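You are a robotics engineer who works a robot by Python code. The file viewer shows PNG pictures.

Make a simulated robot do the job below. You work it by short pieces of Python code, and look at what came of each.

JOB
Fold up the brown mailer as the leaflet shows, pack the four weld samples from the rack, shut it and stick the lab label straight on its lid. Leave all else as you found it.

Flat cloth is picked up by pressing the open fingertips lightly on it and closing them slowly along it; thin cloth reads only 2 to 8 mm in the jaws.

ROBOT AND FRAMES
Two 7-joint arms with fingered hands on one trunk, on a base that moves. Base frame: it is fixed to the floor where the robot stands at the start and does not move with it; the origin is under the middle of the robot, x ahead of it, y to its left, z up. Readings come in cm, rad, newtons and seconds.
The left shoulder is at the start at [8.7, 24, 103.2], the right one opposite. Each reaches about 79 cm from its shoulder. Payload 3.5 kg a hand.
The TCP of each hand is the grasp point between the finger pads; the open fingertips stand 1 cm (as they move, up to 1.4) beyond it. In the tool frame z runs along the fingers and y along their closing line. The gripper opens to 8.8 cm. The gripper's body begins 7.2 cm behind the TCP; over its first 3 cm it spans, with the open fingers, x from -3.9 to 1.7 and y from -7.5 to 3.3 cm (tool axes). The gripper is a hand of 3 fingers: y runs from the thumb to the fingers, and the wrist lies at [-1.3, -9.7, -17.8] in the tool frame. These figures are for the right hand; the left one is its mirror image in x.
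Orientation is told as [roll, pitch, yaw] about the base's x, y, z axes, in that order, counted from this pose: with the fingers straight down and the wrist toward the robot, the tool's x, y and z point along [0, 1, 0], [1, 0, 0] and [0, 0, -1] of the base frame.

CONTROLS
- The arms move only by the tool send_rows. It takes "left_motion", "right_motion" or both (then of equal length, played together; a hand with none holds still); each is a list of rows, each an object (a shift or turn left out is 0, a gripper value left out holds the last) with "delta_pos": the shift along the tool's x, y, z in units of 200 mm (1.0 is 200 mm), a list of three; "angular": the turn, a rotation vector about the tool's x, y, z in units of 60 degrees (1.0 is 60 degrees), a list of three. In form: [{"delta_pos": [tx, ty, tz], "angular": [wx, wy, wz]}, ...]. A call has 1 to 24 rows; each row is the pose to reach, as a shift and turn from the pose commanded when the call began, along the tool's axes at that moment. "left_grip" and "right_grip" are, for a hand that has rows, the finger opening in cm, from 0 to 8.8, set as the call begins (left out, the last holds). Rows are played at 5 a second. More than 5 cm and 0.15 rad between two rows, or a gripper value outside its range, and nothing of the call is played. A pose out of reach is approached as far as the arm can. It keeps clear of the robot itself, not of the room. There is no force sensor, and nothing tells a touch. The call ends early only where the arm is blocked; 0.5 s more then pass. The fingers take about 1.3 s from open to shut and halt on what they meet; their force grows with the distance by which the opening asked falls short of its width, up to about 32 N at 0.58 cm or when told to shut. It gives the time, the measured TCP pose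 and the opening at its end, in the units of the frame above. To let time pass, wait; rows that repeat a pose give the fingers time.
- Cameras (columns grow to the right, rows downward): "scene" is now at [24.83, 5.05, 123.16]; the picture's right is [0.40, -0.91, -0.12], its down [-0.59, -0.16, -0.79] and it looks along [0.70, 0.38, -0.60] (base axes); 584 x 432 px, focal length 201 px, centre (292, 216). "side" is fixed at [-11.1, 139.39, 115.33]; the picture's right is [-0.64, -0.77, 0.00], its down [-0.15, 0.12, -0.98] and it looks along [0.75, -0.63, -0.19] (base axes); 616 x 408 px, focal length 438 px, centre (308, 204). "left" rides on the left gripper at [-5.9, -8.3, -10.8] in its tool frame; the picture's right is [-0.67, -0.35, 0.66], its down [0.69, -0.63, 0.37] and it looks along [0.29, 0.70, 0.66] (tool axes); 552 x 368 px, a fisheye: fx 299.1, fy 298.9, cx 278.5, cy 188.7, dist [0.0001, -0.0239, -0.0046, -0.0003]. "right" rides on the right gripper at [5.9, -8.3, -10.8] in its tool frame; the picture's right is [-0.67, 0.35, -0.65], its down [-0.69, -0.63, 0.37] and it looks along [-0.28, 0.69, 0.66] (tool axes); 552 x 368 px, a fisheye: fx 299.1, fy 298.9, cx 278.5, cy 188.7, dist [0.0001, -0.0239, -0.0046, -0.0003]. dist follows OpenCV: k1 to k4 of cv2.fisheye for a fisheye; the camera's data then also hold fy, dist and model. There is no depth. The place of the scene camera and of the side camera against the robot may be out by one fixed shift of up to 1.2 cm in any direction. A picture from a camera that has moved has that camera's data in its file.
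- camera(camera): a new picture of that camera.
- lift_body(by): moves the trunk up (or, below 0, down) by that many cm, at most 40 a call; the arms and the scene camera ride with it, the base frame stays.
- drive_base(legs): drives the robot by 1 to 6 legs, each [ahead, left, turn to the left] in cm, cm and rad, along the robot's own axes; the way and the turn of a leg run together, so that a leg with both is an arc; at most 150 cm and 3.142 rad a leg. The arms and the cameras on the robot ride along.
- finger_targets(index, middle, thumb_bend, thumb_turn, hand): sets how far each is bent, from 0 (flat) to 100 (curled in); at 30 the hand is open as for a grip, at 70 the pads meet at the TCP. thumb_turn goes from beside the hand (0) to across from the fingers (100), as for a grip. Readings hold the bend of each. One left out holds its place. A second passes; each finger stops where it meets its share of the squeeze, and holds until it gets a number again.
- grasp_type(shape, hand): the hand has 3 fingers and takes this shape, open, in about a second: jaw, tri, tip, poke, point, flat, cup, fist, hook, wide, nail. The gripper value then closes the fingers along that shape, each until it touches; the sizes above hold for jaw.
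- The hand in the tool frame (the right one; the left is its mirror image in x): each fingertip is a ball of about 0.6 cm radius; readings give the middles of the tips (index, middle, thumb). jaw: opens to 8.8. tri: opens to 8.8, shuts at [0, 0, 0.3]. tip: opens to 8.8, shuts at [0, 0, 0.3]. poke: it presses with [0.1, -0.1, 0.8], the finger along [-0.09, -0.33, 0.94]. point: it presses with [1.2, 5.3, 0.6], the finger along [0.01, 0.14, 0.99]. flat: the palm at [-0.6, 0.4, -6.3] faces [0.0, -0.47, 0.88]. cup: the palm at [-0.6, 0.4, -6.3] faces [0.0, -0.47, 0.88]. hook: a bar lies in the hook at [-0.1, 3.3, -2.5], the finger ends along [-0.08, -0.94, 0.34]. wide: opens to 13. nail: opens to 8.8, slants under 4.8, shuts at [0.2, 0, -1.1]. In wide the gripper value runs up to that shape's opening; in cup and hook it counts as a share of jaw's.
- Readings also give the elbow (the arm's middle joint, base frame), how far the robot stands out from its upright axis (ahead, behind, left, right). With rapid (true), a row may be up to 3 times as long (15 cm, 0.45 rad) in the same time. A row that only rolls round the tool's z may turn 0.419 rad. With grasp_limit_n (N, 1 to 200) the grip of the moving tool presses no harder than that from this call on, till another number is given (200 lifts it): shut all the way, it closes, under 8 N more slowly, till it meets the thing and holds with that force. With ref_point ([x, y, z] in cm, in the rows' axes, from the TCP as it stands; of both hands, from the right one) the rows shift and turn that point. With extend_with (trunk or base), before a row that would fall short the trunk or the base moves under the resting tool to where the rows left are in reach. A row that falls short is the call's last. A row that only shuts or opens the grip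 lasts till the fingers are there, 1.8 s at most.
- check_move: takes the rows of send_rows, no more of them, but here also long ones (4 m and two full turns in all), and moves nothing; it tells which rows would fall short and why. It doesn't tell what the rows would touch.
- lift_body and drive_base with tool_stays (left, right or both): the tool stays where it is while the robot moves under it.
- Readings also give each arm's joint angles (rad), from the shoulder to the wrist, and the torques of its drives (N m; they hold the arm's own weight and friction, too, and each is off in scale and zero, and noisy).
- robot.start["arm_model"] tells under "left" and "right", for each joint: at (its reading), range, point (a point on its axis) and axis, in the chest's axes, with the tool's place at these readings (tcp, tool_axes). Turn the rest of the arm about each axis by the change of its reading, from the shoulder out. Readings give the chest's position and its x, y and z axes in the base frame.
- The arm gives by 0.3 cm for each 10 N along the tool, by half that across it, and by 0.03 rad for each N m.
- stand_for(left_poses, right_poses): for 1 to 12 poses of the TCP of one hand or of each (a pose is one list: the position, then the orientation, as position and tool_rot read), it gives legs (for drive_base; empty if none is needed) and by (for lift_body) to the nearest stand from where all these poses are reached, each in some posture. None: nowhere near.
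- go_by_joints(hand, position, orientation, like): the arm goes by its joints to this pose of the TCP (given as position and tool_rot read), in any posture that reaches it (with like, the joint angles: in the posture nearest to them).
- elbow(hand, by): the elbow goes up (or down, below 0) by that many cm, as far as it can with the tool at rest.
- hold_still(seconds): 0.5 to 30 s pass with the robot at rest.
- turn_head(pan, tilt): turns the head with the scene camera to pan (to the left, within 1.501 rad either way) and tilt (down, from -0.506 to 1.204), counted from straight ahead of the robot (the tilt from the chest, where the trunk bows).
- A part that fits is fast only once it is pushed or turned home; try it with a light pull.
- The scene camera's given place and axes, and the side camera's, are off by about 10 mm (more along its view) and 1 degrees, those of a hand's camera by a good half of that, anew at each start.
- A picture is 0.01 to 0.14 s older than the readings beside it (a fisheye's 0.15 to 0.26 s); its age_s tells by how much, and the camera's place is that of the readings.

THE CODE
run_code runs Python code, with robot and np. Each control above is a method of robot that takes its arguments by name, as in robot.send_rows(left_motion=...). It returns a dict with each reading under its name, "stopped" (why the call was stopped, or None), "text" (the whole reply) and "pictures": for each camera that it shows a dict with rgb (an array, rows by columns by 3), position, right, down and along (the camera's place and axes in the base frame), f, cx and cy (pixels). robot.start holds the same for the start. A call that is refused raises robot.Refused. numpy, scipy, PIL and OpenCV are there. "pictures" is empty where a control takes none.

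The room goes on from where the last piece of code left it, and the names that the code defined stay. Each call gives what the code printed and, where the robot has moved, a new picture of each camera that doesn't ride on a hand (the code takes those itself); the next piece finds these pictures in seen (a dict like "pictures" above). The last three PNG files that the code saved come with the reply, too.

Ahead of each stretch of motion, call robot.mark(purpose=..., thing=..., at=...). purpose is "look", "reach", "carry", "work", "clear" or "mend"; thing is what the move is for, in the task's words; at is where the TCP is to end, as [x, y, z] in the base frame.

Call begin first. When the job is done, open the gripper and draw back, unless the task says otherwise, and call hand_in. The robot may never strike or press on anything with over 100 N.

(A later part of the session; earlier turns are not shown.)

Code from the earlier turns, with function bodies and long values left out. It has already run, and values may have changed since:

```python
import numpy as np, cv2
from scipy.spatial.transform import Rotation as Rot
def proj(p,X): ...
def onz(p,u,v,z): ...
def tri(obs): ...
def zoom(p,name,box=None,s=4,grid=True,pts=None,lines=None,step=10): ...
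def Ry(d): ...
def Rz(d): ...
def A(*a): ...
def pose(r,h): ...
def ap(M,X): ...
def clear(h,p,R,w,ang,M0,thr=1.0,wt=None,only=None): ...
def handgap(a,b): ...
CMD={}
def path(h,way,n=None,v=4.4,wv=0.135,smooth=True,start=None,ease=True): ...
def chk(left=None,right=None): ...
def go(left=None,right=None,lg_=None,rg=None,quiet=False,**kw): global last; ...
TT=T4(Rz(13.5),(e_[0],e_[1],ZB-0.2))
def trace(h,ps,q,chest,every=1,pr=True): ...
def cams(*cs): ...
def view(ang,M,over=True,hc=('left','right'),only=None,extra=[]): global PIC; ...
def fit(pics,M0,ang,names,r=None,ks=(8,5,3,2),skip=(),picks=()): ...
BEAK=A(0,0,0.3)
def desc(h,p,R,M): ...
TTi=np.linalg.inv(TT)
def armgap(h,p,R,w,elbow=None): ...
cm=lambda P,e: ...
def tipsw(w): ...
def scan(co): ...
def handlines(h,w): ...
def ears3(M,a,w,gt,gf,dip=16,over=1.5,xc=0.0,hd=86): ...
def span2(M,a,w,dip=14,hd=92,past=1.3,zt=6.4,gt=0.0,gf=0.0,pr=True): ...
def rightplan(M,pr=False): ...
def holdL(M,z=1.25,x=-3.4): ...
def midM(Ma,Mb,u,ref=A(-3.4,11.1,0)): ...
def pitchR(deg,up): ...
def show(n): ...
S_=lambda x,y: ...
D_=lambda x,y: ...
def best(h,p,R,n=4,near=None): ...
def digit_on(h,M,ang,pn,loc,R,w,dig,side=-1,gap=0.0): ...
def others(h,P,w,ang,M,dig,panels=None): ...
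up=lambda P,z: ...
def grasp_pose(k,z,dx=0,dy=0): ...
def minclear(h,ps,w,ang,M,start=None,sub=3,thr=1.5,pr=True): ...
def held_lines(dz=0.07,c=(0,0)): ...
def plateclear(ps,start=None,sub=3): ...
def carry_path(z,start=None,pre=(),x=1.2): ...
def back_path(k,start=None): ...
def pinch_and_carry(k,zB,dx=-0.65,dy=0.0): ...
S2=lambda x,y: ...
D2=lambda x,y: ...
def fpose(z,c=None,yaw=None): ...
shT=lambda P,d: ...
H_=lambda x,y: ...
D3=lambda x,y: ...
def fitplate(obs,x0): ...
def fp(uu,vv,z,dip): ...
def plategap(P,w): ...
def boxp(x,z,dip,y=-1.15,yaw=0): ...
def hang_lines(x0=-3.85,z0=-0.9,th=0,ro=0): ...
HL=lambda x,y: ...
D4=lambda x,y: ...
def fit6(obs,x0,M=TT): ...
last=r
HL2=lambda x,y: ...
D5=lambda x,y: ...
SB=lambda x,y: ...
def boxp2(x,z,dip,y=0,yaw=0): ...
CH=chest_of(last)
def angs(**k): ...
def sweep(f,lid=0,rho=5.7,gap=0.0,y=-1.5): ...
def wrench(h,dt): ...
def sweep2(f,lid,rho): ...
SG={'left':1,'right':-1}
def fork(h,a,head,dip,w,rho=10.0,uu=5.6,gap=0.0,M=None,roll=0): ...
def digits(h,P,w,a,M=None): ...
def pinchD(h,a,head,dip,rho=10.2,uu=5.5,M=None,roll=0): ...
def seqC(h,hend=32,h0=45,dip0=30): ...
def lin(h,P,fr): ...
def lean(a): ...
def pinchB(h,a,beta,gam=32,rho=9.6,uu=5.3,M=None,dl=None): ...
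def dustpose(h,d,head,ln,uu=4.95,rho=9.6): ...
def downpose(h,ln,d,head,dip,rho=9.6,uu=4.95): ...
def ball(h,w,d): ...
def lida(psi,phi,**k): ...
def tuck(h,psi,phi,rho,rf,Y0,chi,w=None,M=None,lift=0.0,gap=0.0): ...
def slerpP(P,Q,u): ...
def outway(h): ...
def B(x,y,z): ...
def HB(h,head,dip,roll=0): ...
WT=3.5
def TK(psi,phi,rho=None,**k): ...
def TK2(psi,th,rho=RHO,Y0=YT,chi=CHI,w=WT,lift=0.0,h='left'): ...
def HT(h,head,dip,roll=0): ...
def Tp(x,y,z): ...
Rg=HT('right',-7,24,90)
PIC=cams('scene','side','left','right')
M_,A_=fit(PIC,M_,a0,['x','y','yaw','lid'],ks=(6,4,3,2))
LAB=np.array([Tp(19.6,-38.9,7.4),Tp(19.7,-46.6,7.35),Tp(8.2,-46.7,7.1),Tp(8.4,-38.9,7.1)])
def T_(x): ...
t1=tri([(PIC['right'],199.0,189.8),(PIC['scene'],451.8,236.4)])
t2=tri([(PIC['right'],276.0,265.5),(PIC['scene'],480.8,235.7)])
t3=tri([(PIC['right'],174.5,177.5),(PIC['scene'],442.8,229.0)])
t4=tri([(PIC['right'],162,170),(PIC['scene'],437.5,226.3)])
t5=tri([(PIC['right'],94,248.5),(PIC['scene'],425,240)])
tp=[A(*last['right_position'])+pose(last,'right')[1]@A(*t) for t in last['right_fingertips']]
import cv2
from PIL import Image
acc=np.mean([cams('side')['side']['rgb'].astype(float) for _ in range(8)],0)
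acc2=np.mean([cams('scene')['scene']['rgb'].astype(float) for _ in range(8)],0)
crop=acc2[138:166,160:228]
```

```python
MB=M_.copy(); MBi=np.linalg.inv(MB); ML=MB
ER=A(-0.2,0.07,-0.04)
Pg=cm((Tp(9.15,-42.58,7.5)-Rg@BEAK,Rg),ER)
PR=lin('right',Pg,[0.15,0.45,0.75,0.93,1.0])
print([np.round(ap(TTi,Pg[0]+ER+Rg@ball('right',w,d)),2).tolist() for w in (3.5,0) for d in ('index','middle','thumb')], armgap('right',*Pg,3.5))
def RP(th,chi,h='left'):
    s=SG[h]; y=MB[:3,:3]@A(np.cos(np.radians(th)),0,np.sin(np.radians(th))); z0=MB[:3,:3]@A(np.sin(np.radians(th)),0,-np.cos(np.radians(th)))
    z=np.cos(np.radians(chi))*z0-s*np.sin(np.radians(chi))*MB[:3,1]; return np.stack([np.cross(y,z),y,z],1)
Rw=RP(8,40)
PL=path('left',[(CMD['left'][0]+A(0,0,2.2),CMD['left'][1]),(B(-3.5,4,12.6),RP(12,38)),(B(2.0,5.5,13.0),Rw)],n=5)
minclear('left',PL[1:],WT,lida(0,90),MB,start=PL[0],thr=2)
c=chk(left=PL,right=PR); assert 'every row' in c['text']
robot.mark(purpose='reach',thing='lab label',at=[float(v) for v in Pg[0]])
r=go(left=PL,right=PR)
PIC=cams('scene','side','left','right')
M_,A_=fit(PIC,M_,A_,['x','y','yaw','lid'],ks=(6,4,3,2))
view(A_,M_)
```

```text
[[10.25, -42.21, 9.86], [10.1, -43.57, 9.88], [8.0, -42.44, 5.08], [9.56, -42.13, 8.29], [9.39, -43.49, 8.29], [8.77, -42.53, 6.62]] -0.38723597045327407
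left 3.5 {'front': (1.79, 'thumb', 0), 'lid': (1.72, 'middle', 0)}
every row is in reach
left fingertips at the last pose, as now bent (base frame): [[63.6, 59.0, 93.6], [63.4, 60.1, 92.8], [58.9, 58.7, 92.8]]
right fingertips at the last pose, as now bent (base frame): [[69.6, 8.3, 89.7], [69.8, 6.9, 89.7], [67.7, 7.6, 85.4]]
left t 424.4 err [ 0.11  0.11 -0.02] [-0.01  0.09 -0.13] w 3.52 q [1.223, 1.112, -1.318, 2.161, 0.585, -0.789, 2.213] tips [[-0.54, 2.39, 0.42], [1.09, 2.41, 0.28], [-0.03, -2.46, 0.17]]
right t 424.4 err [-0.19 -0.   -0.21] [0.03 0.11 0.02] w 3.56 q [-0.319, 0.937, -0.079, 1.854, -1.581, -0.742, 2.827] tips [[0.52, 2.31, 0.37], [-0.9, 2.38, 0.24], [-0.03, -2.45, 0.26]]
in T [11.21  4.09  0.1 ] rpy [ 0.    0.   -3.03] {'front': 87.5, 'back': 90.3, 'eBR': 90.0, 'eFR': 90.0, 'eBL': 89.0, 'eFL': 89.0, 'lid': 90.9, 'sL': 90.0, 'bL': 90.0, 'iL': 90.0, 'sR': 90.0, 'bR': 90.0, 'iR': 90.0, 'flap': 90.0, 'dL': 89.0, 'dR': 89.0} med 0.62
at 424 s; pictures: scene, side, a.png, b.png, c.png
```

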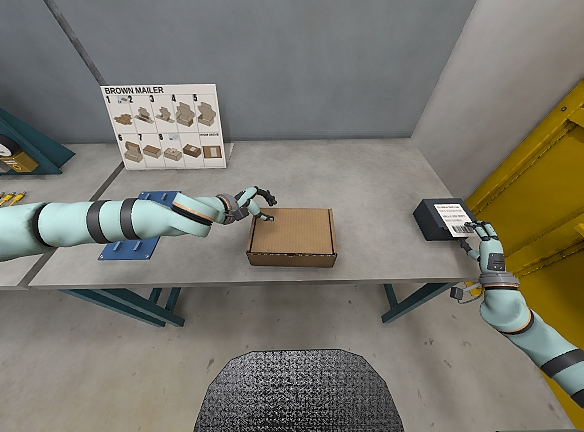

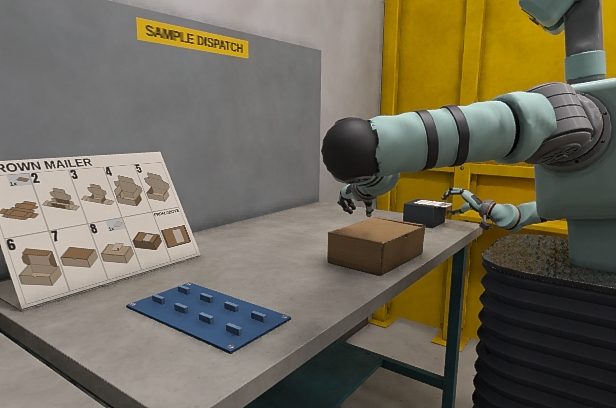

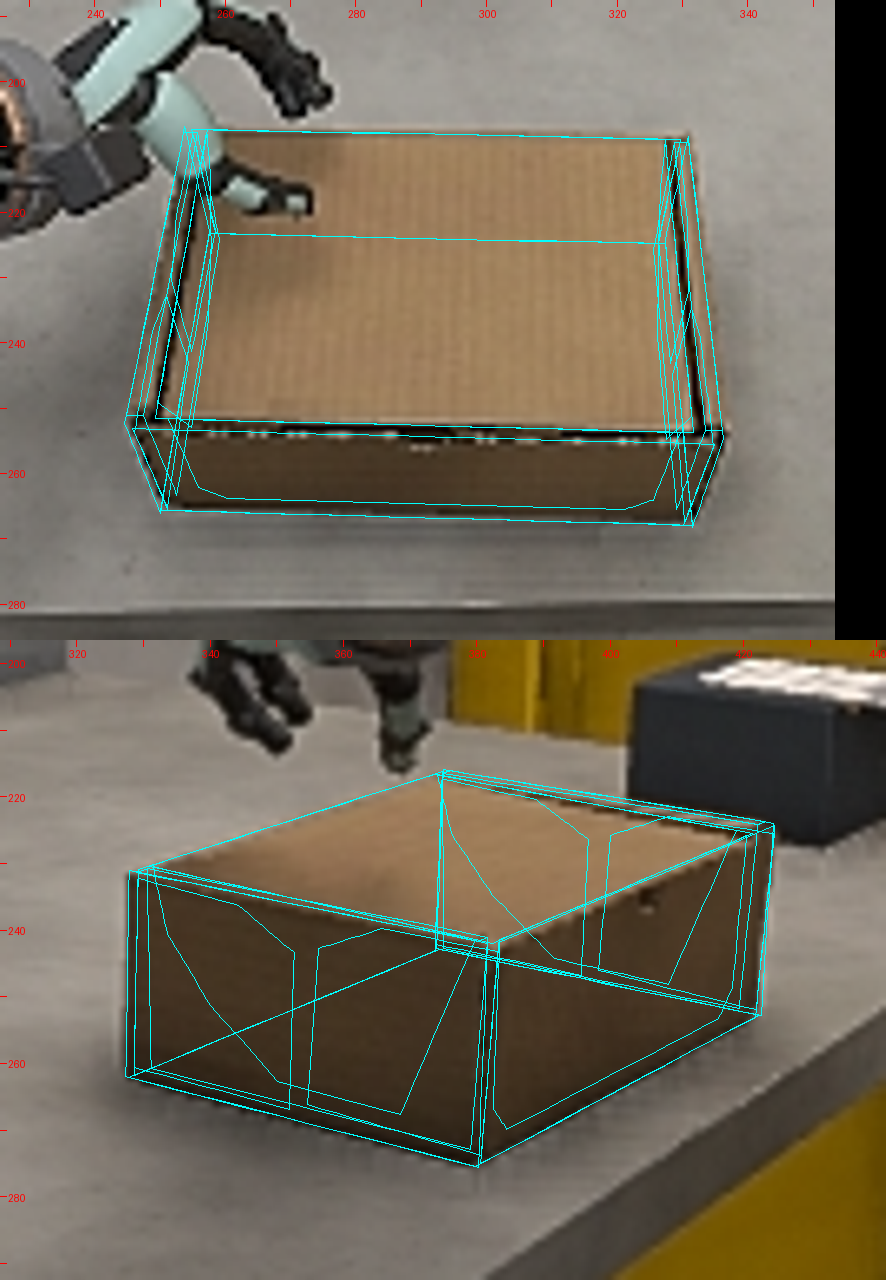

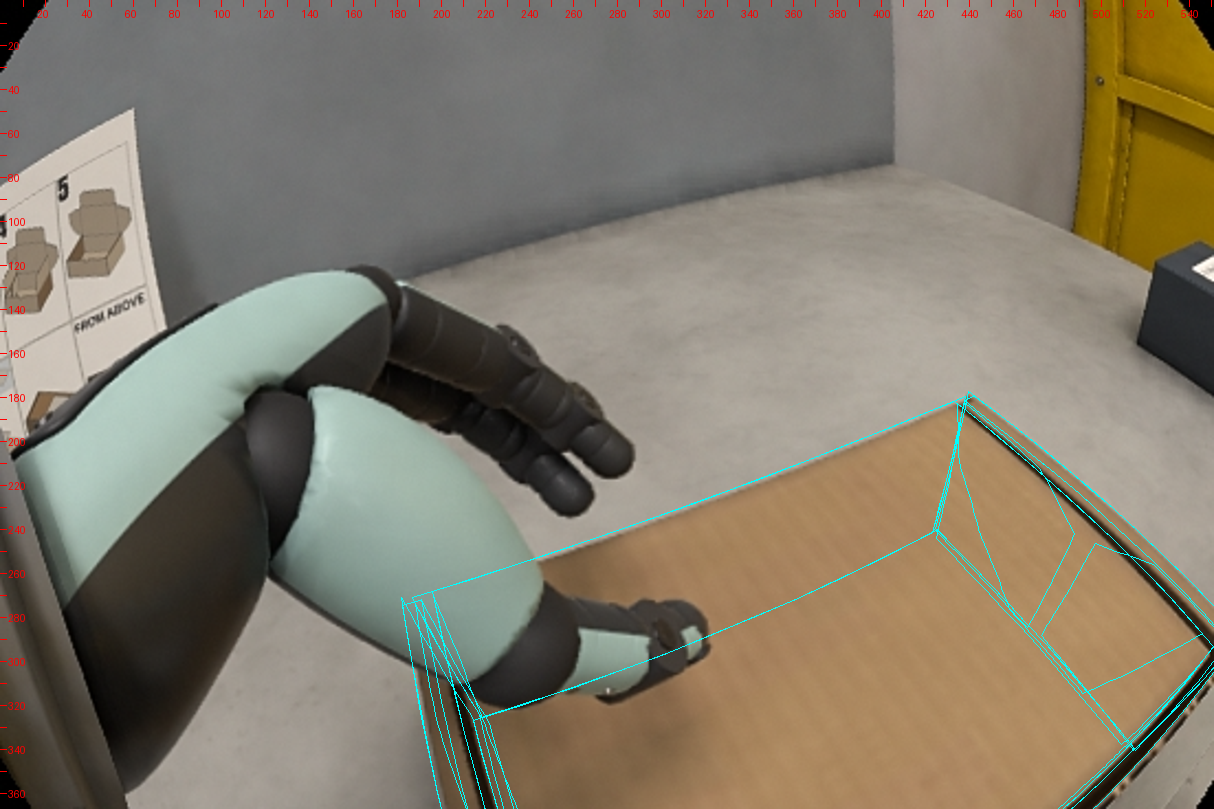

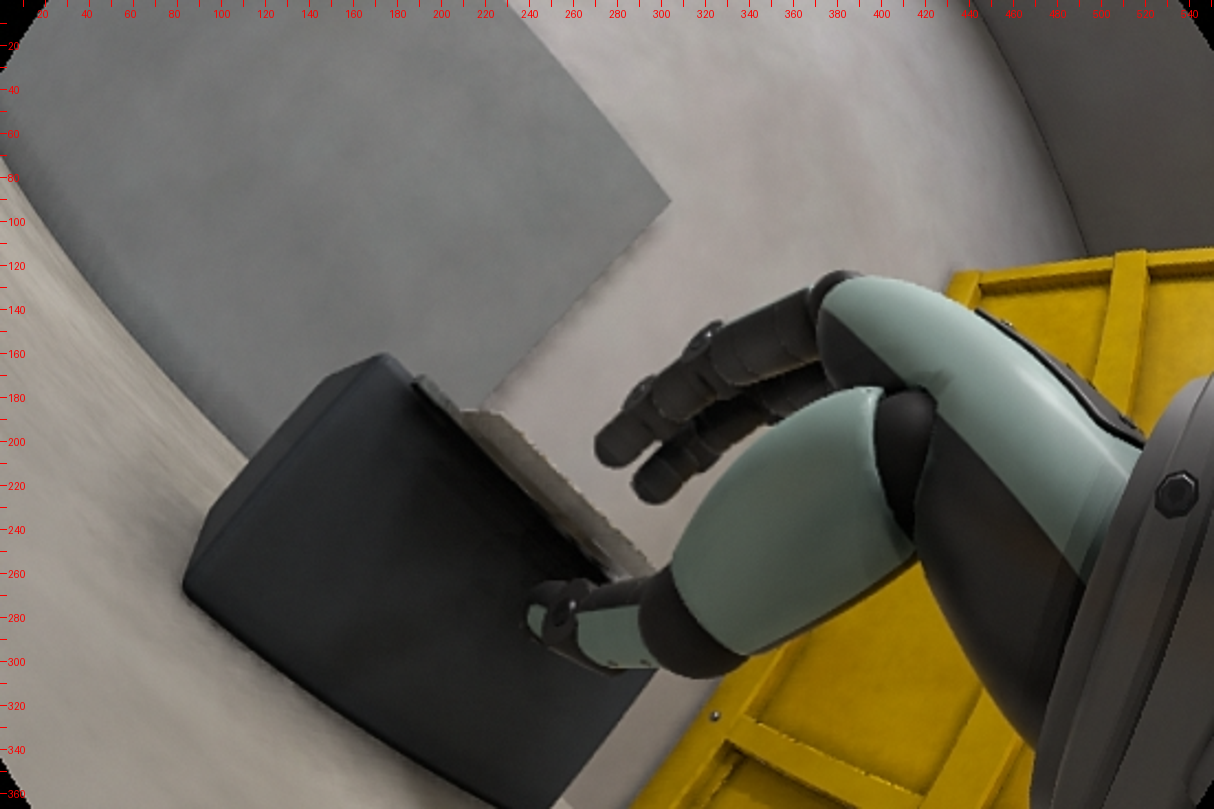

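```python
MB=M_.copy(); MBi=np.linalg.inv(MB); ML=MB
P1=(Pg[0]+TT[:3,:3]@A(0.15,0,0.22),Pg[1])
robot.mark(purpose='reach',thing='lab label',at=[float(v) for v in P1[0]])
r=go(right=[P1]*4,rg=0,grasp_limit_n=10)
PIC=cams('scene','side','left','right')
zoom(PIC['right'],'a.png',(150,130,340,320),6)
zoom(PIC['scene'],'b.png',(405,190,505,260),11)
zoom(PIC['side'],'c.png',(395,180,485,235),11)
```

```text
right t 426.4 err [-0.11  0.04 -0.06] [0.04 0.06 0.02] w 0.0 q [-0.316, 0.939, -0.073, 1.857, -1.574, -0.735, 2.819] tips [[0.5, 0.36, 0.43], [-0.85, 0.46, 0.36], [-0.02, -0.56, 0.36]]
at 426 s; pictures: scene, side, a.png, b.png, c.png
```

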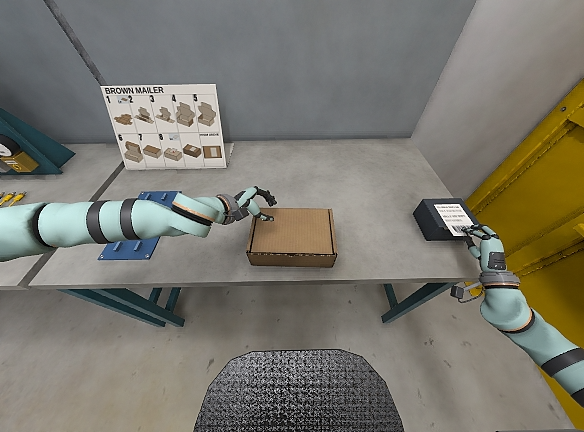

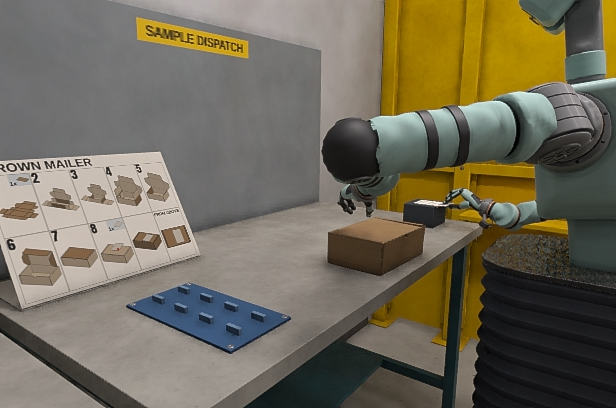

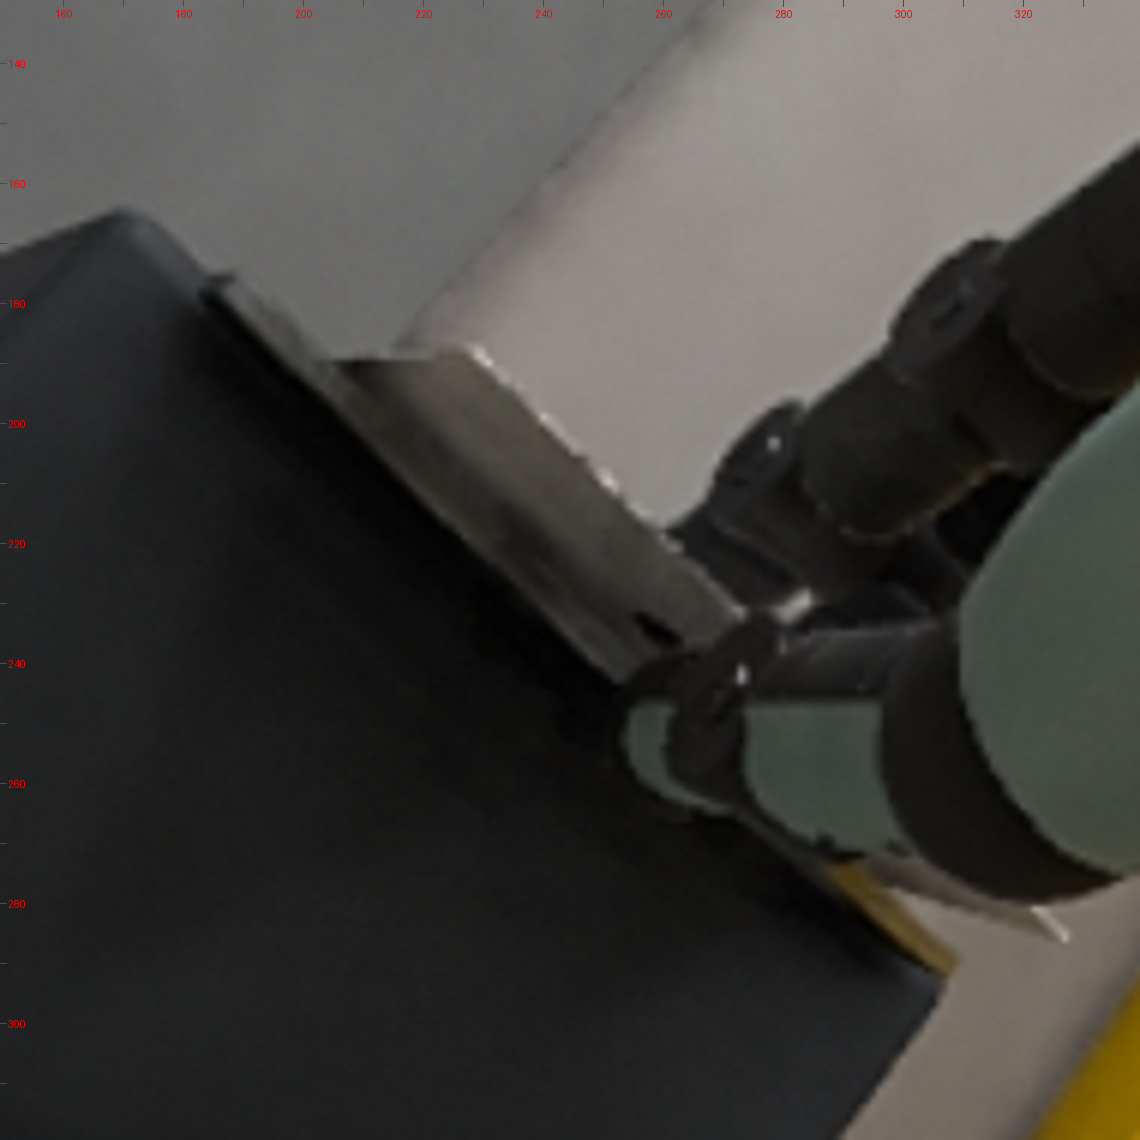

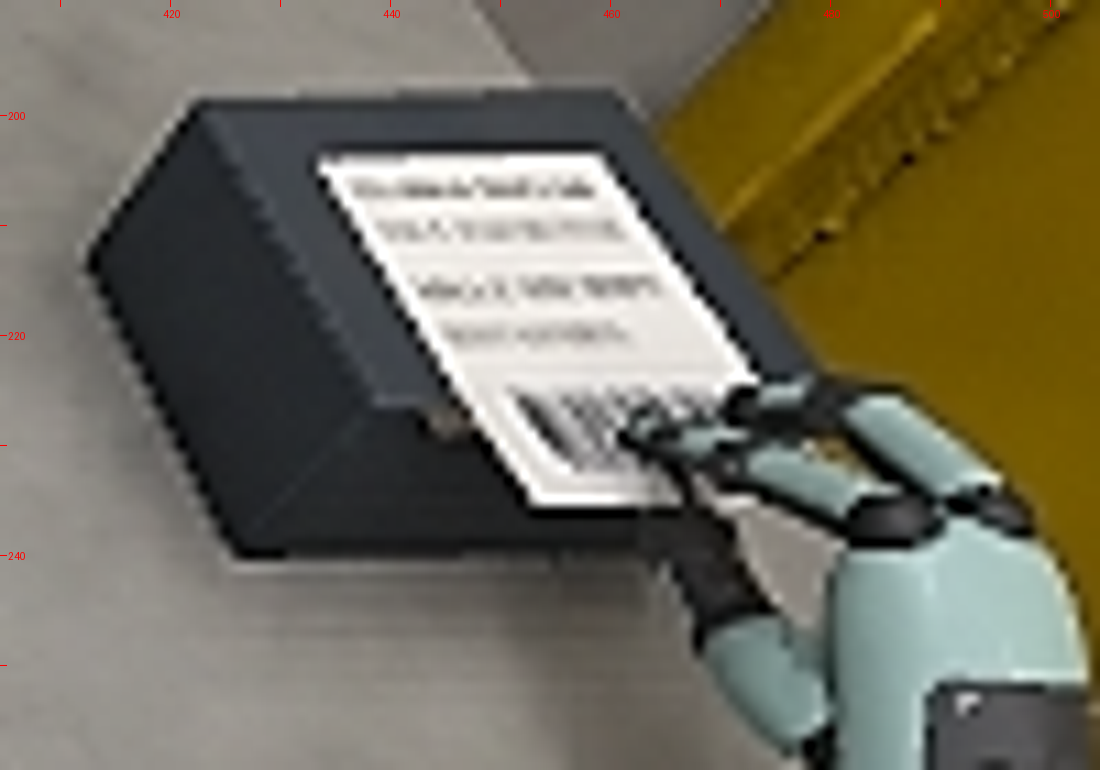

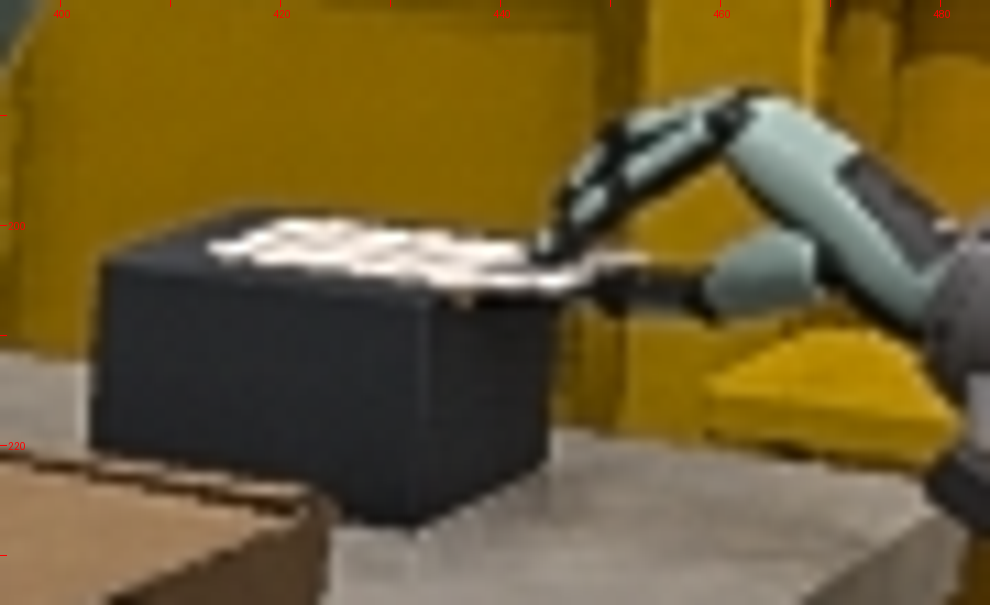

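```python
P0=CMD['right']
PR=[shT(P0,d) for d in [(-0.3,0,0.3),(-0.8,0,0.9),(-1.4,0,1.8),(-1.9,0,2.9),(-2.2,0.2,4.0),(-2.3,0.6,5.0),(-2.3,1.2,5.6)]]
c=chk(right=PR); assert 'every row' in c['text']
robot.mark(purpose='carry',thing='lab label',at=[float(v) for v in PR[-1][0]])
r=go(right=PR,grasp_limit_n=12)
PIC=cams('scene','side','left','right')
zoom(PIC['right'],'a.png',(100,100,400,340),4)
zoom(PIC['scene'],'b.png',(405,185,515,260),10)
zoom(PIC['side'],'c.png',(395,170,485,235),11)
```

```text
every row is in reach
right fingertips at the last pose, as now bent (base frame): [[66.6, 8.9, 93.7], [66.7, 7.5, 93.8], [66.1, 8.3, 92.8]]
right t 428.3 err [-0.41 -0.05 -0.06] [ 0.1  -0.22 -0.04] w 0.0 q [-0.468, 0.969, 0.075, 2.084, -1.393, -0.679, 2.623] tips [[0.22, 0.28, 0.28], [-0.9, 0.44, 0.2], [0.02, -0.5, 0.1]]
at 428 s; pictures: scene, side, a.png, b.png, c.png
```

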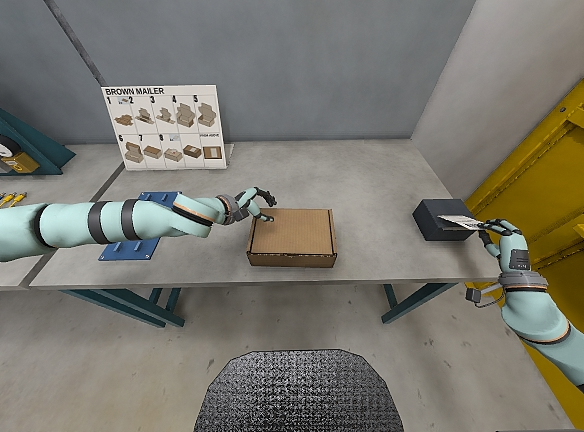

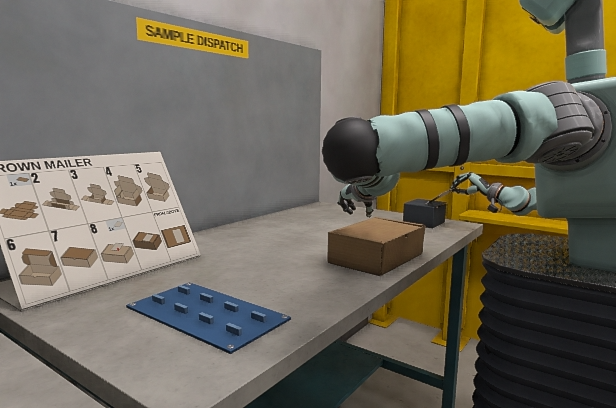

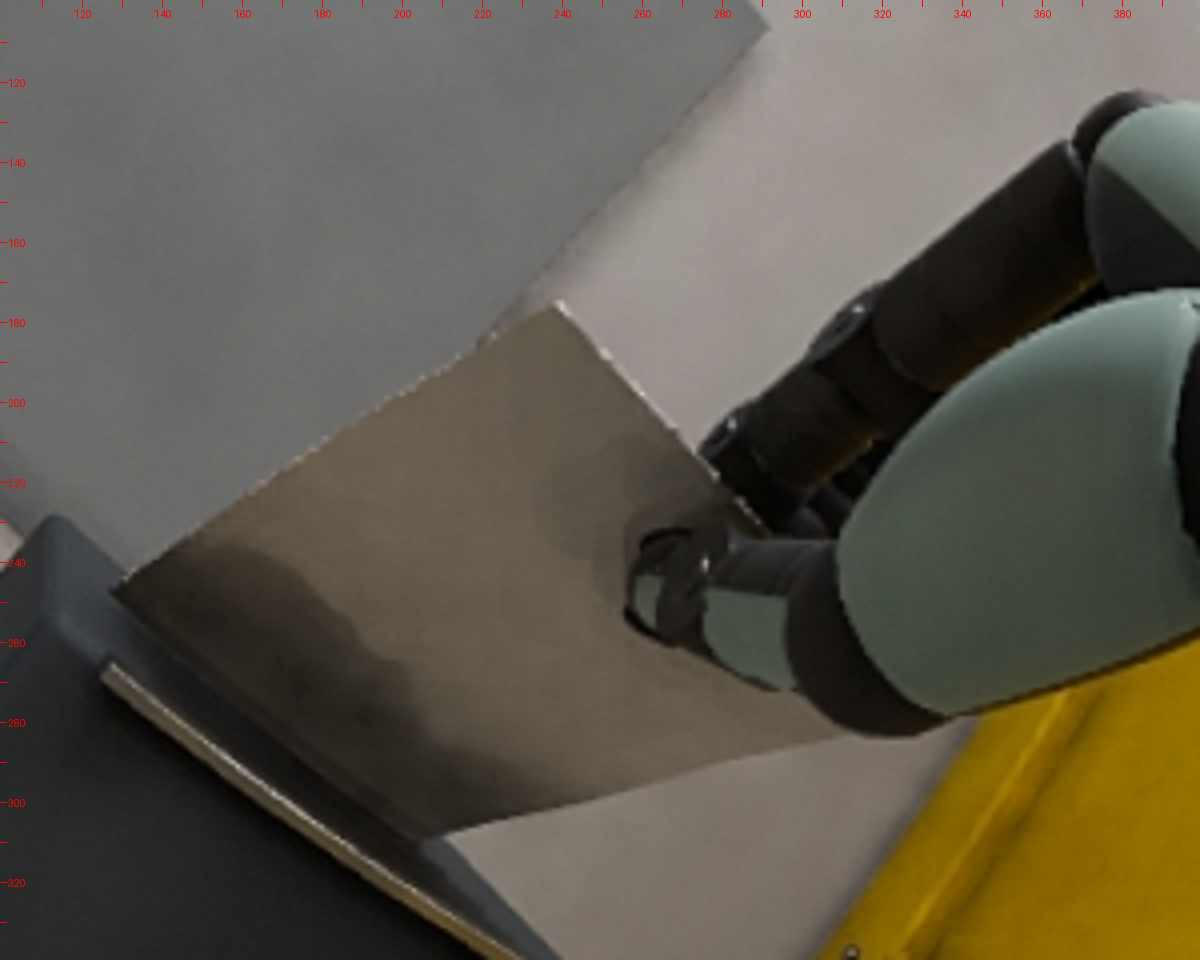

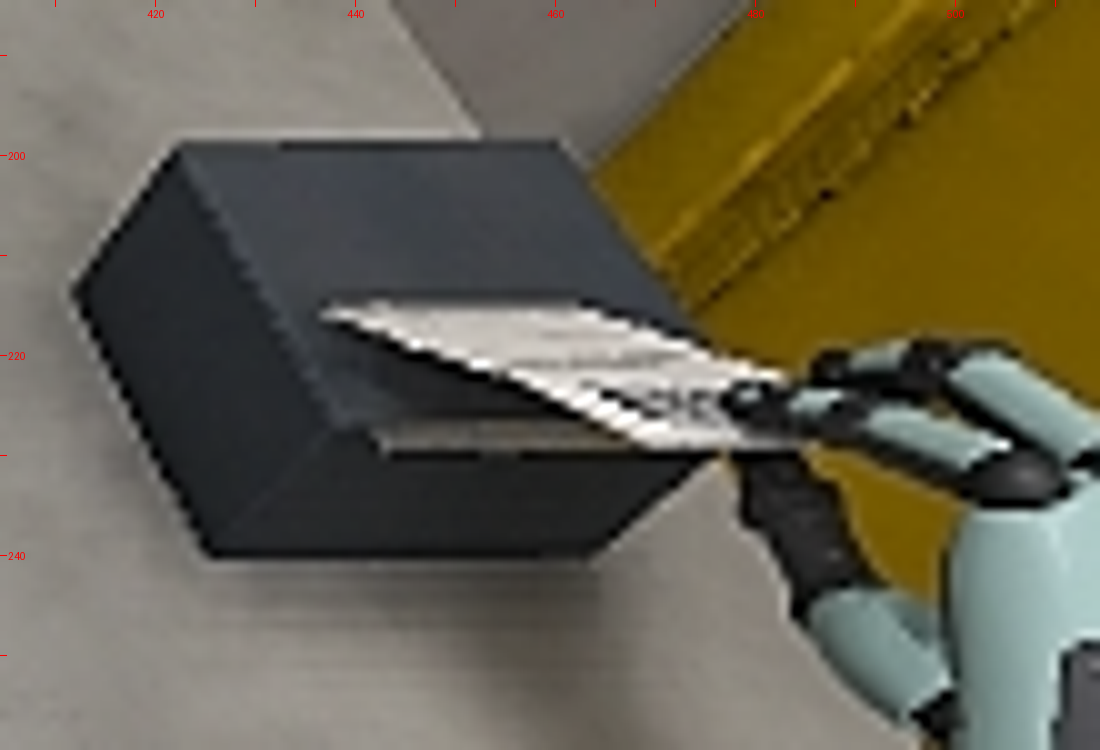

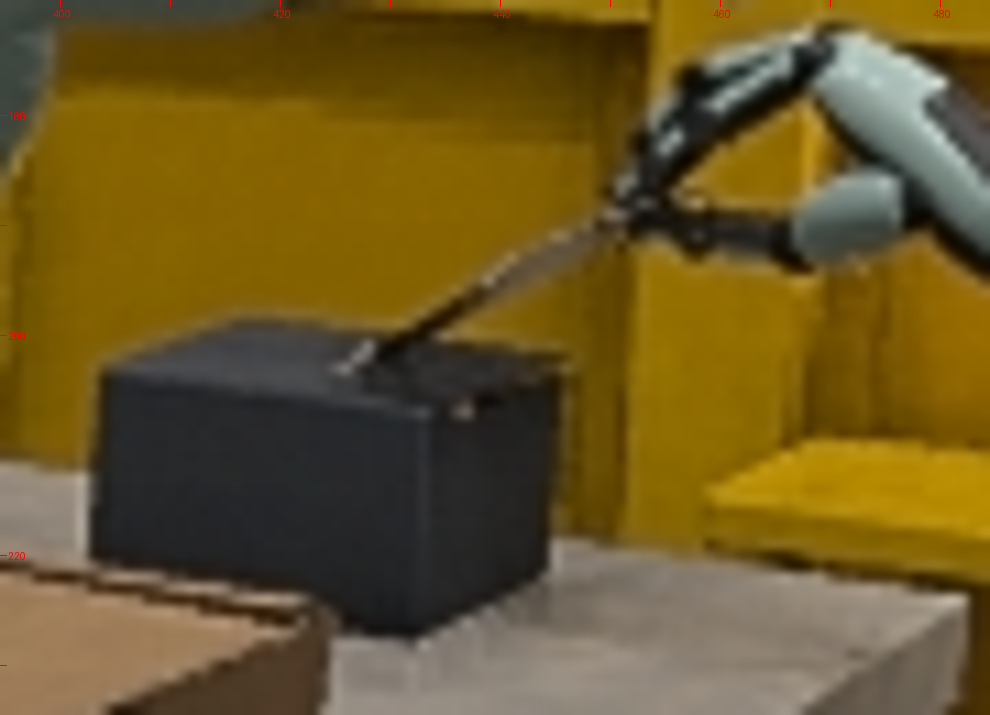

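```python
pr_,Rr_=pose(last,'right')
out={}
for nm,a_,b_ in [('NL',(239,175),(468.7,229.3)),('FL',(127.3,247.3),(436.5,215.8)),('FR',(206,309.5),(462,214.3))]:
    t=tri([(PIC['right'],*a_),(PIC['scene'],*b_)]); out[nm]=t[0]; print(nm,t[1],T_(t),'tool',np.round(Rr_.T@(t[0]-pr_),2))
print(np.linalg.norm(out['NL']-out['FL']),np.linalg.norm(out['FR']-out['FL']), T_(pr_))
print(np.round(proj(PIC['side'],np.array(list(out.values()))),1))
```

```text
NL [0.09, 0.09] [  5.84 -37.55  14.15] tool [ 3.75  0.21 -1.31]
FL [0.06, 0.06] [ 15.04 -37.72   7.74] tool [ 4.71 -1.97  9.64]
FR [0.09, 0.09] [ 15.56 -45.68   7.58] tool [-3.13 -1.5  11.06]
11.208711303304195 7.980243061890365 [  6.49 -41.41  13.42]
[[452.9 186.8]
 [424.5 202.9]
 [431.5 199.9]]
at 428 s; pictures: none, as the robot has not moved
```

```python
NR=out['NL']+out['FR']-out['FL']
seg=lambda a,b:np.array([a+(b-a)*u for u in np.linspace(0,1,12)])
pts=np.vstack([seg(out['NL'],out['FL']),seg(NR,out['FR']),seg(out['FL'],out['FR'])])
def avg(cam,n=6):
    p=cams(cam)[cam]; p=dict(p); p['rgb']=np.mean([cams(cam)[cam]['rgb'].astype(float) for _ in range(n)],0).astype(np.uint8); return p
pa=avg('right'); zoom(pa,'a.png',(110,160,340,320),5,pts=pts)
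pb=avg('side'); zoom(pb,'b.png',(418,175,478,210),18,pts=pts)
pc=avg('scene'); zoom(pc,'c.png',(430,205,500,240),16,pts=pts)
```

```text
at 428 s; pictures: a.png, b.png, c.png
```

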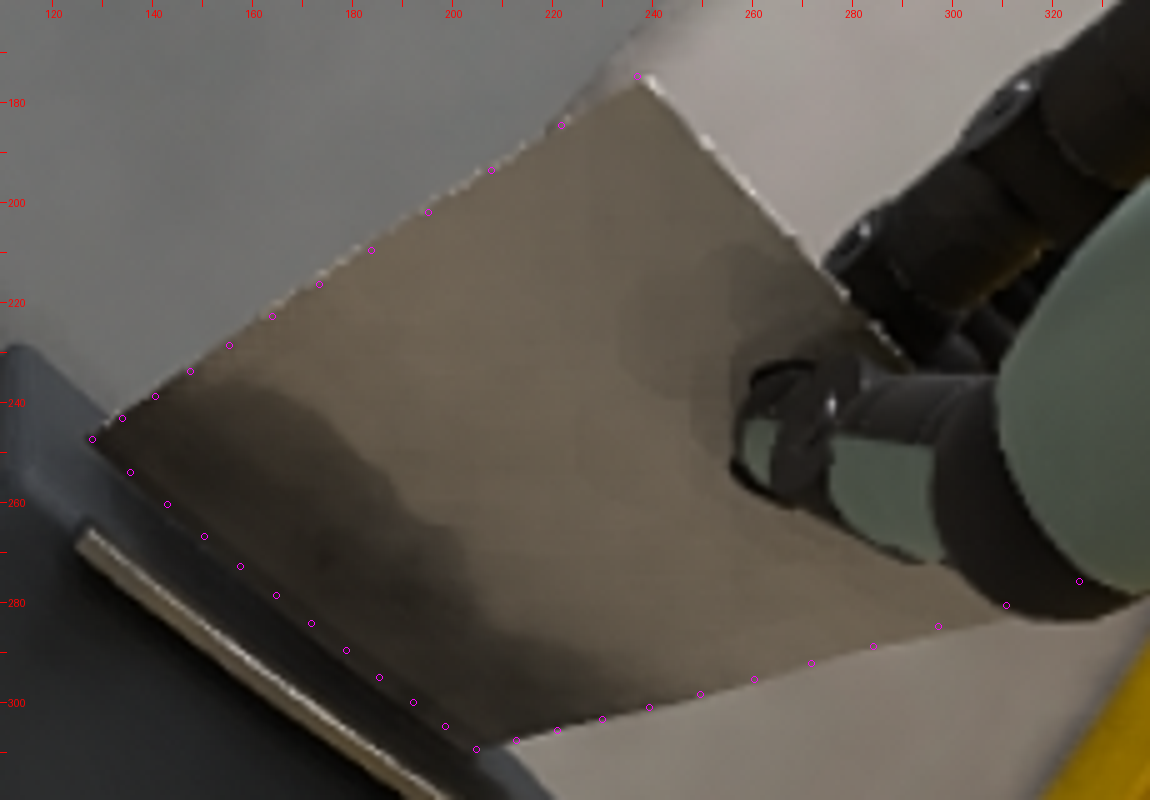

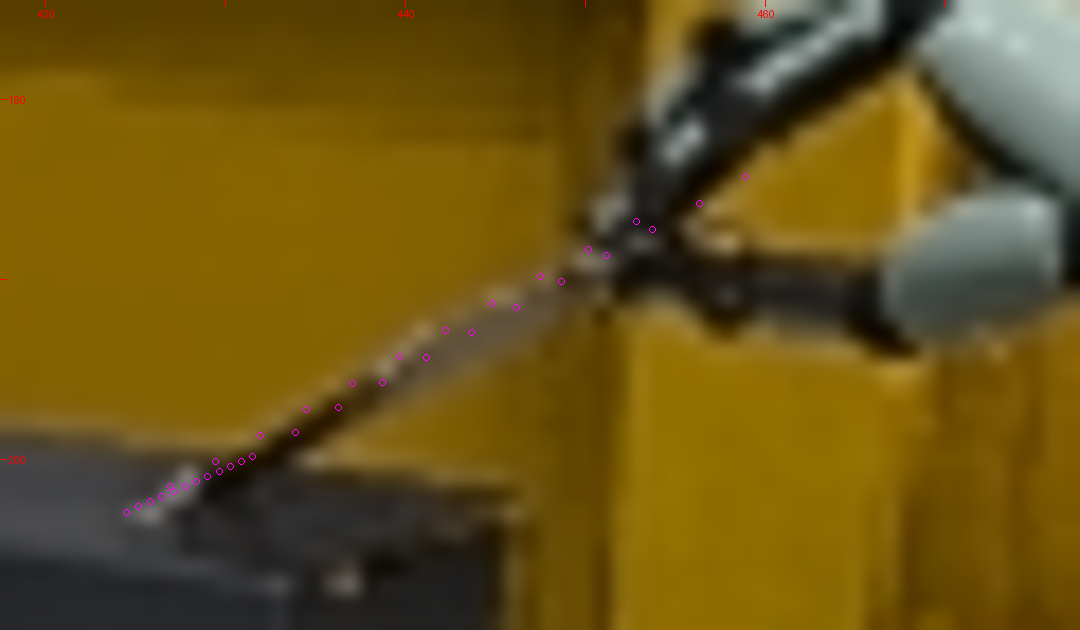

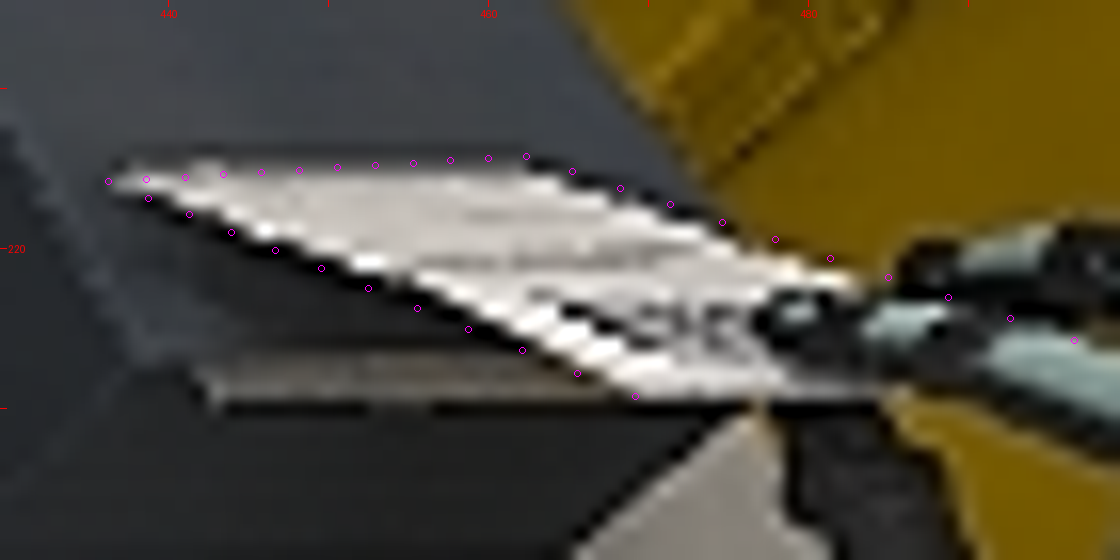

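```python
LW,LL=7.8,11.3
LC={'NL':A(-LL/2,LW/2,0),'FL':A(LL/2,LW/2,0),'FR':A(LL/2,-LW/2,0),'NR':A(-LL/2,-LW/2,0)}
def procr(o):
    X=np.array([LC[k] for k in o]); Y=np.array([o[k] for k in o]); xc,yc=X.mean(0),Y.mean(0)
    U,S_,Vt=np.linalg.svd((Y-yc).T@(X-xc)); R=U@np.diag([1,1,np.linalg.det(U@Vt)])@Vt
    M=np.eye(4); M[:3,:3]=R; M[:3,3]=yc-R@xc; return M
def H4(P): M=np.eye(4); M[:3,:3]=P[1]; M[:3,3]=P[0]; return M
Lw=procr(out); LT=np.linalg.inv(H4((pr_,Rr_)))@Lw
print(np.round(LT,3)); print('pinch in label',np.round(ap(np.linalg.inv(LT),BEAK),2))
print('label rpy in T',np.round(Rot.from_matrix((TTi@Lw)[:3,:3]).as_euler('ZYX',degrees=True),1))
def labpose(tau,dz,dx=0,dy=0,yaw=0):
    R=MB[:3,:3]@Rz(yaw)@Ry(tau); M=np.eye(4); M[:3,:3]=R; M[:3,3]=B(0.07+LL/2+dx,-1.9+dy,8.15+dz)-R@A(LL/2,0,0); return M
def hand4(L): M=L@np.linalg.inv(LT); return M[:3,3],M[:3,:3]
print(np.round(Ry(30)@A(1,0,0),2))
Ph=hand4(labpose(27,1.3)); print(desc('right',*Ph,MB),np.round(ap(MBi,Ph[0]),2))
Rm=slerpP(CMD['right'],Ph,0.6)[1]
way=[(Tp(7.8,-37,14.8),slerpP(CMD['right'],Ph,0.45)[1]),(Tp(9.8,-27,14.6),slerpP(CMD['right'],Ph,0.9)[1]),(Tp(10.0,-16,14.6),Ph[1]),(Tp(8.8,-6,14.8),Ph[1]),cm(Ph,ER)]
PR=path('right',way,n=14)
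for P in PR:
    L=H4(P)@LT; print(np.round(ap(TTi,P[0]),1),np.round([ap(TTi@L,LC[k]) for k in ('FL','FR')],1).tolist(),handgap((*CMD['left'],WT),(*P,0)))
minclear('right',PR,0,lida(0,90),MB,thr=3)
trace('right',PR,np.array(last['right_joint angles']),CH,every=2)
c=chk(right=PR)
```

```text
[[ 0.1   0.99  0.09  0.29]
 [-0.2  -0.07  0.98 -0.62]
 [ 0.97 -0.12  0.19  4.78]
 [ 0.    0.    0.    1.  ]]
pinch in label [-4.52  0.21 -0.25]
label rpy in T [ 0.3 34.9 -1. ]
[ 0.87  0.   -0.5 ]
('head -7 dip 16 y', array([ 0.27, -0.07,  0.96]), 'wr', array([-12.,   5.,  10.])) [-3.75 -1.66 13.93]
Traceback (most recent call last):
  File "code268", line 20, in <module>
    L=H4(P)@LT; print(np.round(ap(TTi,P[0]),1),np.round([ap(TTi@L,LC[k]) for k in ('FL','FR')],1).tolist(),handgap((*CMD['left'],WT),(*P,0)))
                                                                                                           ~~~~~~~^^^^^^^^^^^^^^^^^^^^^^^^^^
TypeError: <lambda>() takes 2 positional arguments but 5 were given
at 428 s; pictures: none, as the robot has not moved
```

```python
import types,dis
mine={'seg','T_','out','pts','avg','B','HB','HT','Tp','ball','lida','tuck','H2','H4','LT','LL','LW','LC','NR','EL','ER','RP','TK','WT','YT','RHO','CHI','LAB','procr','pa','pb','pc','Lw','acc','acc2','src','crop','tp','t1','t2','t3','t4','t5','Rm','Rw','Rg','Pg','P1','P0','Ph','Pt','Pa','seq','sq','aN','ow','way','tk','st_','p1','p4','p5','p6','q0','more','nm','hd','dp','chi','psi','phi','rf','w','a','s','d','ln','f','h','c','P','Q','z','t','L','Ts','tip'}
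def allnames(co):
    n={i.argval for i in dis.get_instructions(co) if i.opname=='LOAD_GLOBAL'}
    for k in co.co_consts:
        if isinstance(k,types.CodeType): n|=allnames(k)
    return n
for k_,v_ in list(globals().items()):
    if isinstance(v_,types.FunctionType) and v_.__globals__ is globals():
        u_=allnames(v_.__code__)&mine
        if u_: print(k_,v_.__code__.co_filename,u_)
dis.dis(handgap)
```

```text
show code172 {'src'}
snap code11 {'avg'}
hand h17.py {'seg'}
_hand0 <string> {'seg'}
tipsw h17.py {'WT'}
tuck code246 {'lida', 'ball'}
TK code253 {'tuck', 'EL', 'RHO', 'YT', 'WT', 'CHI'}
TK2 code257 {'lida', 'ball'}
procr code268 {'LC'}
labpose code268 {'LL', 'B'}
hand4 code268 {'LT'}
 77           RESUME                   0

 78           LOAD_GLOBAL              1 (handW + NULL)
              LOAD_CONST               1 ('left')
              BUILD_LIST               1
              LOAD_FAST                0 (a)
              LIST_EXTEND              1
              CALL_INTRINSIC_1         6 (INTRINSIC_LIST_TO_TUPLE)
              CALL_FUNCTION_EX         0
              UNPACK_SEQUENCE          3
              STORE_FAST_STORE_FAST   35 (C1, r1)
              STORE_FAST               4 (N1)
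              LOAD_GLOBAL              1 (handW + NULL)
              LOAD_CONST               2 ('right')
              BUILD_LIST               1
              LOAD_FAST                1 (b)
              LIST_EXTEND              1
              CALL_INTRINSIC_1         6 (INTRINSIC_LIST_TO_TUPLE)
              CALL_FUNCTION_EX         0
              UNPACK_SEQUENCE          3
              STORE_FAST_STORE_FAST   86 (C2, r2)
              STORE_FAST               7 (N2)

 79           LOAD_GLOBAL              2 (np)
              LOAD_ATTR                4 (linalg)
              LOAD_ATTR                7 (norm + NULL|self)
              LOAD_FAST                2 (C1)
              LOAD_CONST               0 (None)
              LOAD_CONST               0 (None)
              BUILD_SLICE              2
              LOAD_CONST               0 (None)
              BUILD_TUPLE              2
              BINARY_SUBSCR
              LOAD_FAST                5 (C2)
              LOAD_CONST               0 (None)
              BINARY_SUBSCR
              BINARY_OP               10 (-)
              LOAD_CONST               3 (-1)
              LOAD_CONST               4 (('axis',))
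              CALL_KW                  2
              LOAD_FAST                3 (r1)
              LOAD_CONST               0 (None)
              LOAD_CONST               0 (None)
              BUILD_SLICE              2
              LOAD_CONST               0 (None)
              BUILD_TUPLE              2
              BINARY_SUBSCR
              BINARY_OP               10 (-)
              LOAD_FAST                6 (r2)
              LOAD_CONST               0 (None)
              BINARY_SUBSCR
              BINARY_OP               10 (-)
              STORE_FAST               8 (d)
              LOAD_GLOBAL              2 (np)
              LOAD_ATTR                9 (unravel_index + NULL|self)
              LOAD_FAST                8 (d)
              LOAD_ATTR               11 (argmin + NULL|self)
              CALL                     0
              LOAD_FAST                8 (d)
              LOAD_ATTR               12 (shape)
              CALL                     2
              UNPACK_SEQUENCE          2
              STORE_FAST_STORE_FAST  154 (i, j)
              LOAD_GLOBAL             15 (round + NULL)
              LOAD_GLOBAL             17 (float + NULL)
              LOAD_FAST_LOAD_FAST    137 (d, i)
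              LOAD_FAST               10 (j)
              BUILD_TUPLE              2
              BINARY_SUBSCR
              CALL                     1
              LOAD_CONST               5 (1)
              CALL                     2
              LOAD_GLOBAL             19 (str + NULL)
              LOAD_FAST_LOAD_FAST     73 (N1, i)
              BINARY_SUBSCR
              CALL                     1
              LOAD_GLOBAL             19 (str + NULL)
              LOAD_FAST_LOAD_FAST    122 (N2, j)
              BINARY_SUBSCR
              CALL                     1
              BUILD_TUPLE              3
              RETURN_VALUE
at 428 s; pictures: none, as the robot has not moved
```

```python
def seg(a,b,r0,r1,n=6): return [list(np.array(a,float)+(np.array(b,float)-np.array(a,float))*u)+[r0+(r1-r0)*u] for u in np.linspace(0,1,n)]
print(clear('left',*TK2(-2,16,chi=35),WT,lida(0,90),MB,1.5),'(was lid -0.43, flap 1.23)')
for P in PR:
    L=H4(P)@LT; print(np.round(ap(TTi,P[0]),1),np.round([ap(TTi@L,LC[k]) for k in ('FL','FR')],1).tolist(),handgap((*CMD['left'],WT),(*P,0)))
minclear('right',PR,0,lida(0,90),MB,thr=3)
trace('right',PR,np.array(last['right_joint angles']),CH,every=2)
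c=chk(right=PR)
```

```text
{'lid': (-0.43, 'middle'), 'flap': (1.23, 'middle')} (was lid -0.43, flap 1.23)
[  7.2 -39.9  14.1] [[16.1, -36.3, 8.5], [16.1, -44.1, 8.6]] (42.2, 'thumb', 'cam')
[  7.9 -36.6  14.8] [[17.0, -33.2, 9.6], [16.9, -41.0, 9.7]] (38.5, 'thumb', 'cam')
[  8.6 -33.2  14.7] [[18.0, -29.9, 9.8], [17.7, -37.7, 9.9]] (34.9, 'thumb', 'cam')
[  9.3 -29.9  14.6] [[18.8, -26.6, 9.9], [18.4, -34.4, 10.0]] (31.4, 'thumb', 'cam')
[  9.9 -26.5  14.6] [[19.4, -23.3, 10.0], [19.1, -31.1, 10.0]] (28.0, 'thumb', 'cam')
[ 10.2 -23.1  14.6] [[19.8, -19.9, 10.1], [19.4, -27.7, 10.1]] (24.8, 'thumb', 'cam')
[ 10.1 -19.6  14.6] [[19.8, -16.5, 10.1], [19.4, -24.3, 10.1]] (21.9, 'thumb', 'cam')
[ 10.  -16.2  14.6] [[19.7, -13.0, 10.1], [19.2, -20.8, 10.1]] (19.2, 'thumb', 'cam')
[  9.7 -12.8  14.6] [[19.4, -9.6, 10.2], [19.0, -17.4, 10.2]] (16.8, 'thumb', 'cam')
[ 9.3 -9.4 14.7] [[18.9, -6.2, 10.3], [18.5, -14.0, 10.3]] (15.0, 'thumb', 'cam')
[ 8.8 -6.  14.8] [[18.4, -2.8, 10.3], [18.0, -10.6, 10.3]] (13.8, 'thumb', 'cam')
[ 8.3 -2.6 14.6] [[18.0, 0.6, 10.2], [17.6, -7.2, 10.2]] (10.7, 'thumb', 'index')
[ 7.8  0.8 14.3] [[17.5, 4.0, 9.8], [17.1, -3.8, 9.8]] (7.6, 'thumb', 'index')
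[ 7.6  2.5 14.1] [[17.2, 5.7, 9.6], [16.8, -2.1, 9.6]] (6.1, 'thumb', 'index')
right 0 {}
    0 e 0.0 0.00 [-0.42  0.87  0.09  2.12 -1.38 -0.6   2.47] m 0.39 elb [-41. -43.  17.] wr [-13. -38.  12.]
    2 e 0.0 0.00 [-0.29  0.63 -0.02  2.2  -1.36 -0.6   2.17] m 0.31 elb [-39. -38.  11.] wr [-11. -31.  11.]
    4 e 0.0 0.00 [-0.19  0.47 -0.19  2.22 -1.37 -0.66  1.97] m 0.30 elb [-37. -33.   8.] wr [-10. -24.  10.]
    6 e 0.0 0.00 [-0.11  0.35 -0.37  2.21 -1.4  -0.76  1.85] m 0.31 elb [-35. -30.   6.] wr [ -9. -17.  10.]
    8 e 0.0 0.00 [-0.04  0.25 -0.56  2.16 -1.44 -0.9   1.78] m 0.35 elb [-33. -26.   4.] wr [-10. -10.  10.]
    10 e 0.0 0.00 [ 0.04  0.16 -0.75  2.08 -1.45 -1.08  1.75] m 0.43 elb [-31. -23.   4.] wr [-11.  -3.  10.]
    12 e 0.0 0.00 [ 0.14  0.05 -0.91  1.93 -1.44 -1.28  1.79] m 0.46 elb [-28. -19.   4.] wr [-12.   3.  10.]
    13 e 0.0 0.00 [ 0.18  0.03 -0.95  1.88 -1.42 -1.35  1.81] m 0.44 elb [-27. -19.   4.] wr [-12.   5.  10.]
every row is in reach
right fingertips at the last pose, as now bent (base frame): [[56.9, 51.4, 94.3], [56.9, 50.3, 94.4], [56.5, 51.3, 93.6]]
at 428 s; pictures: scene, side
```

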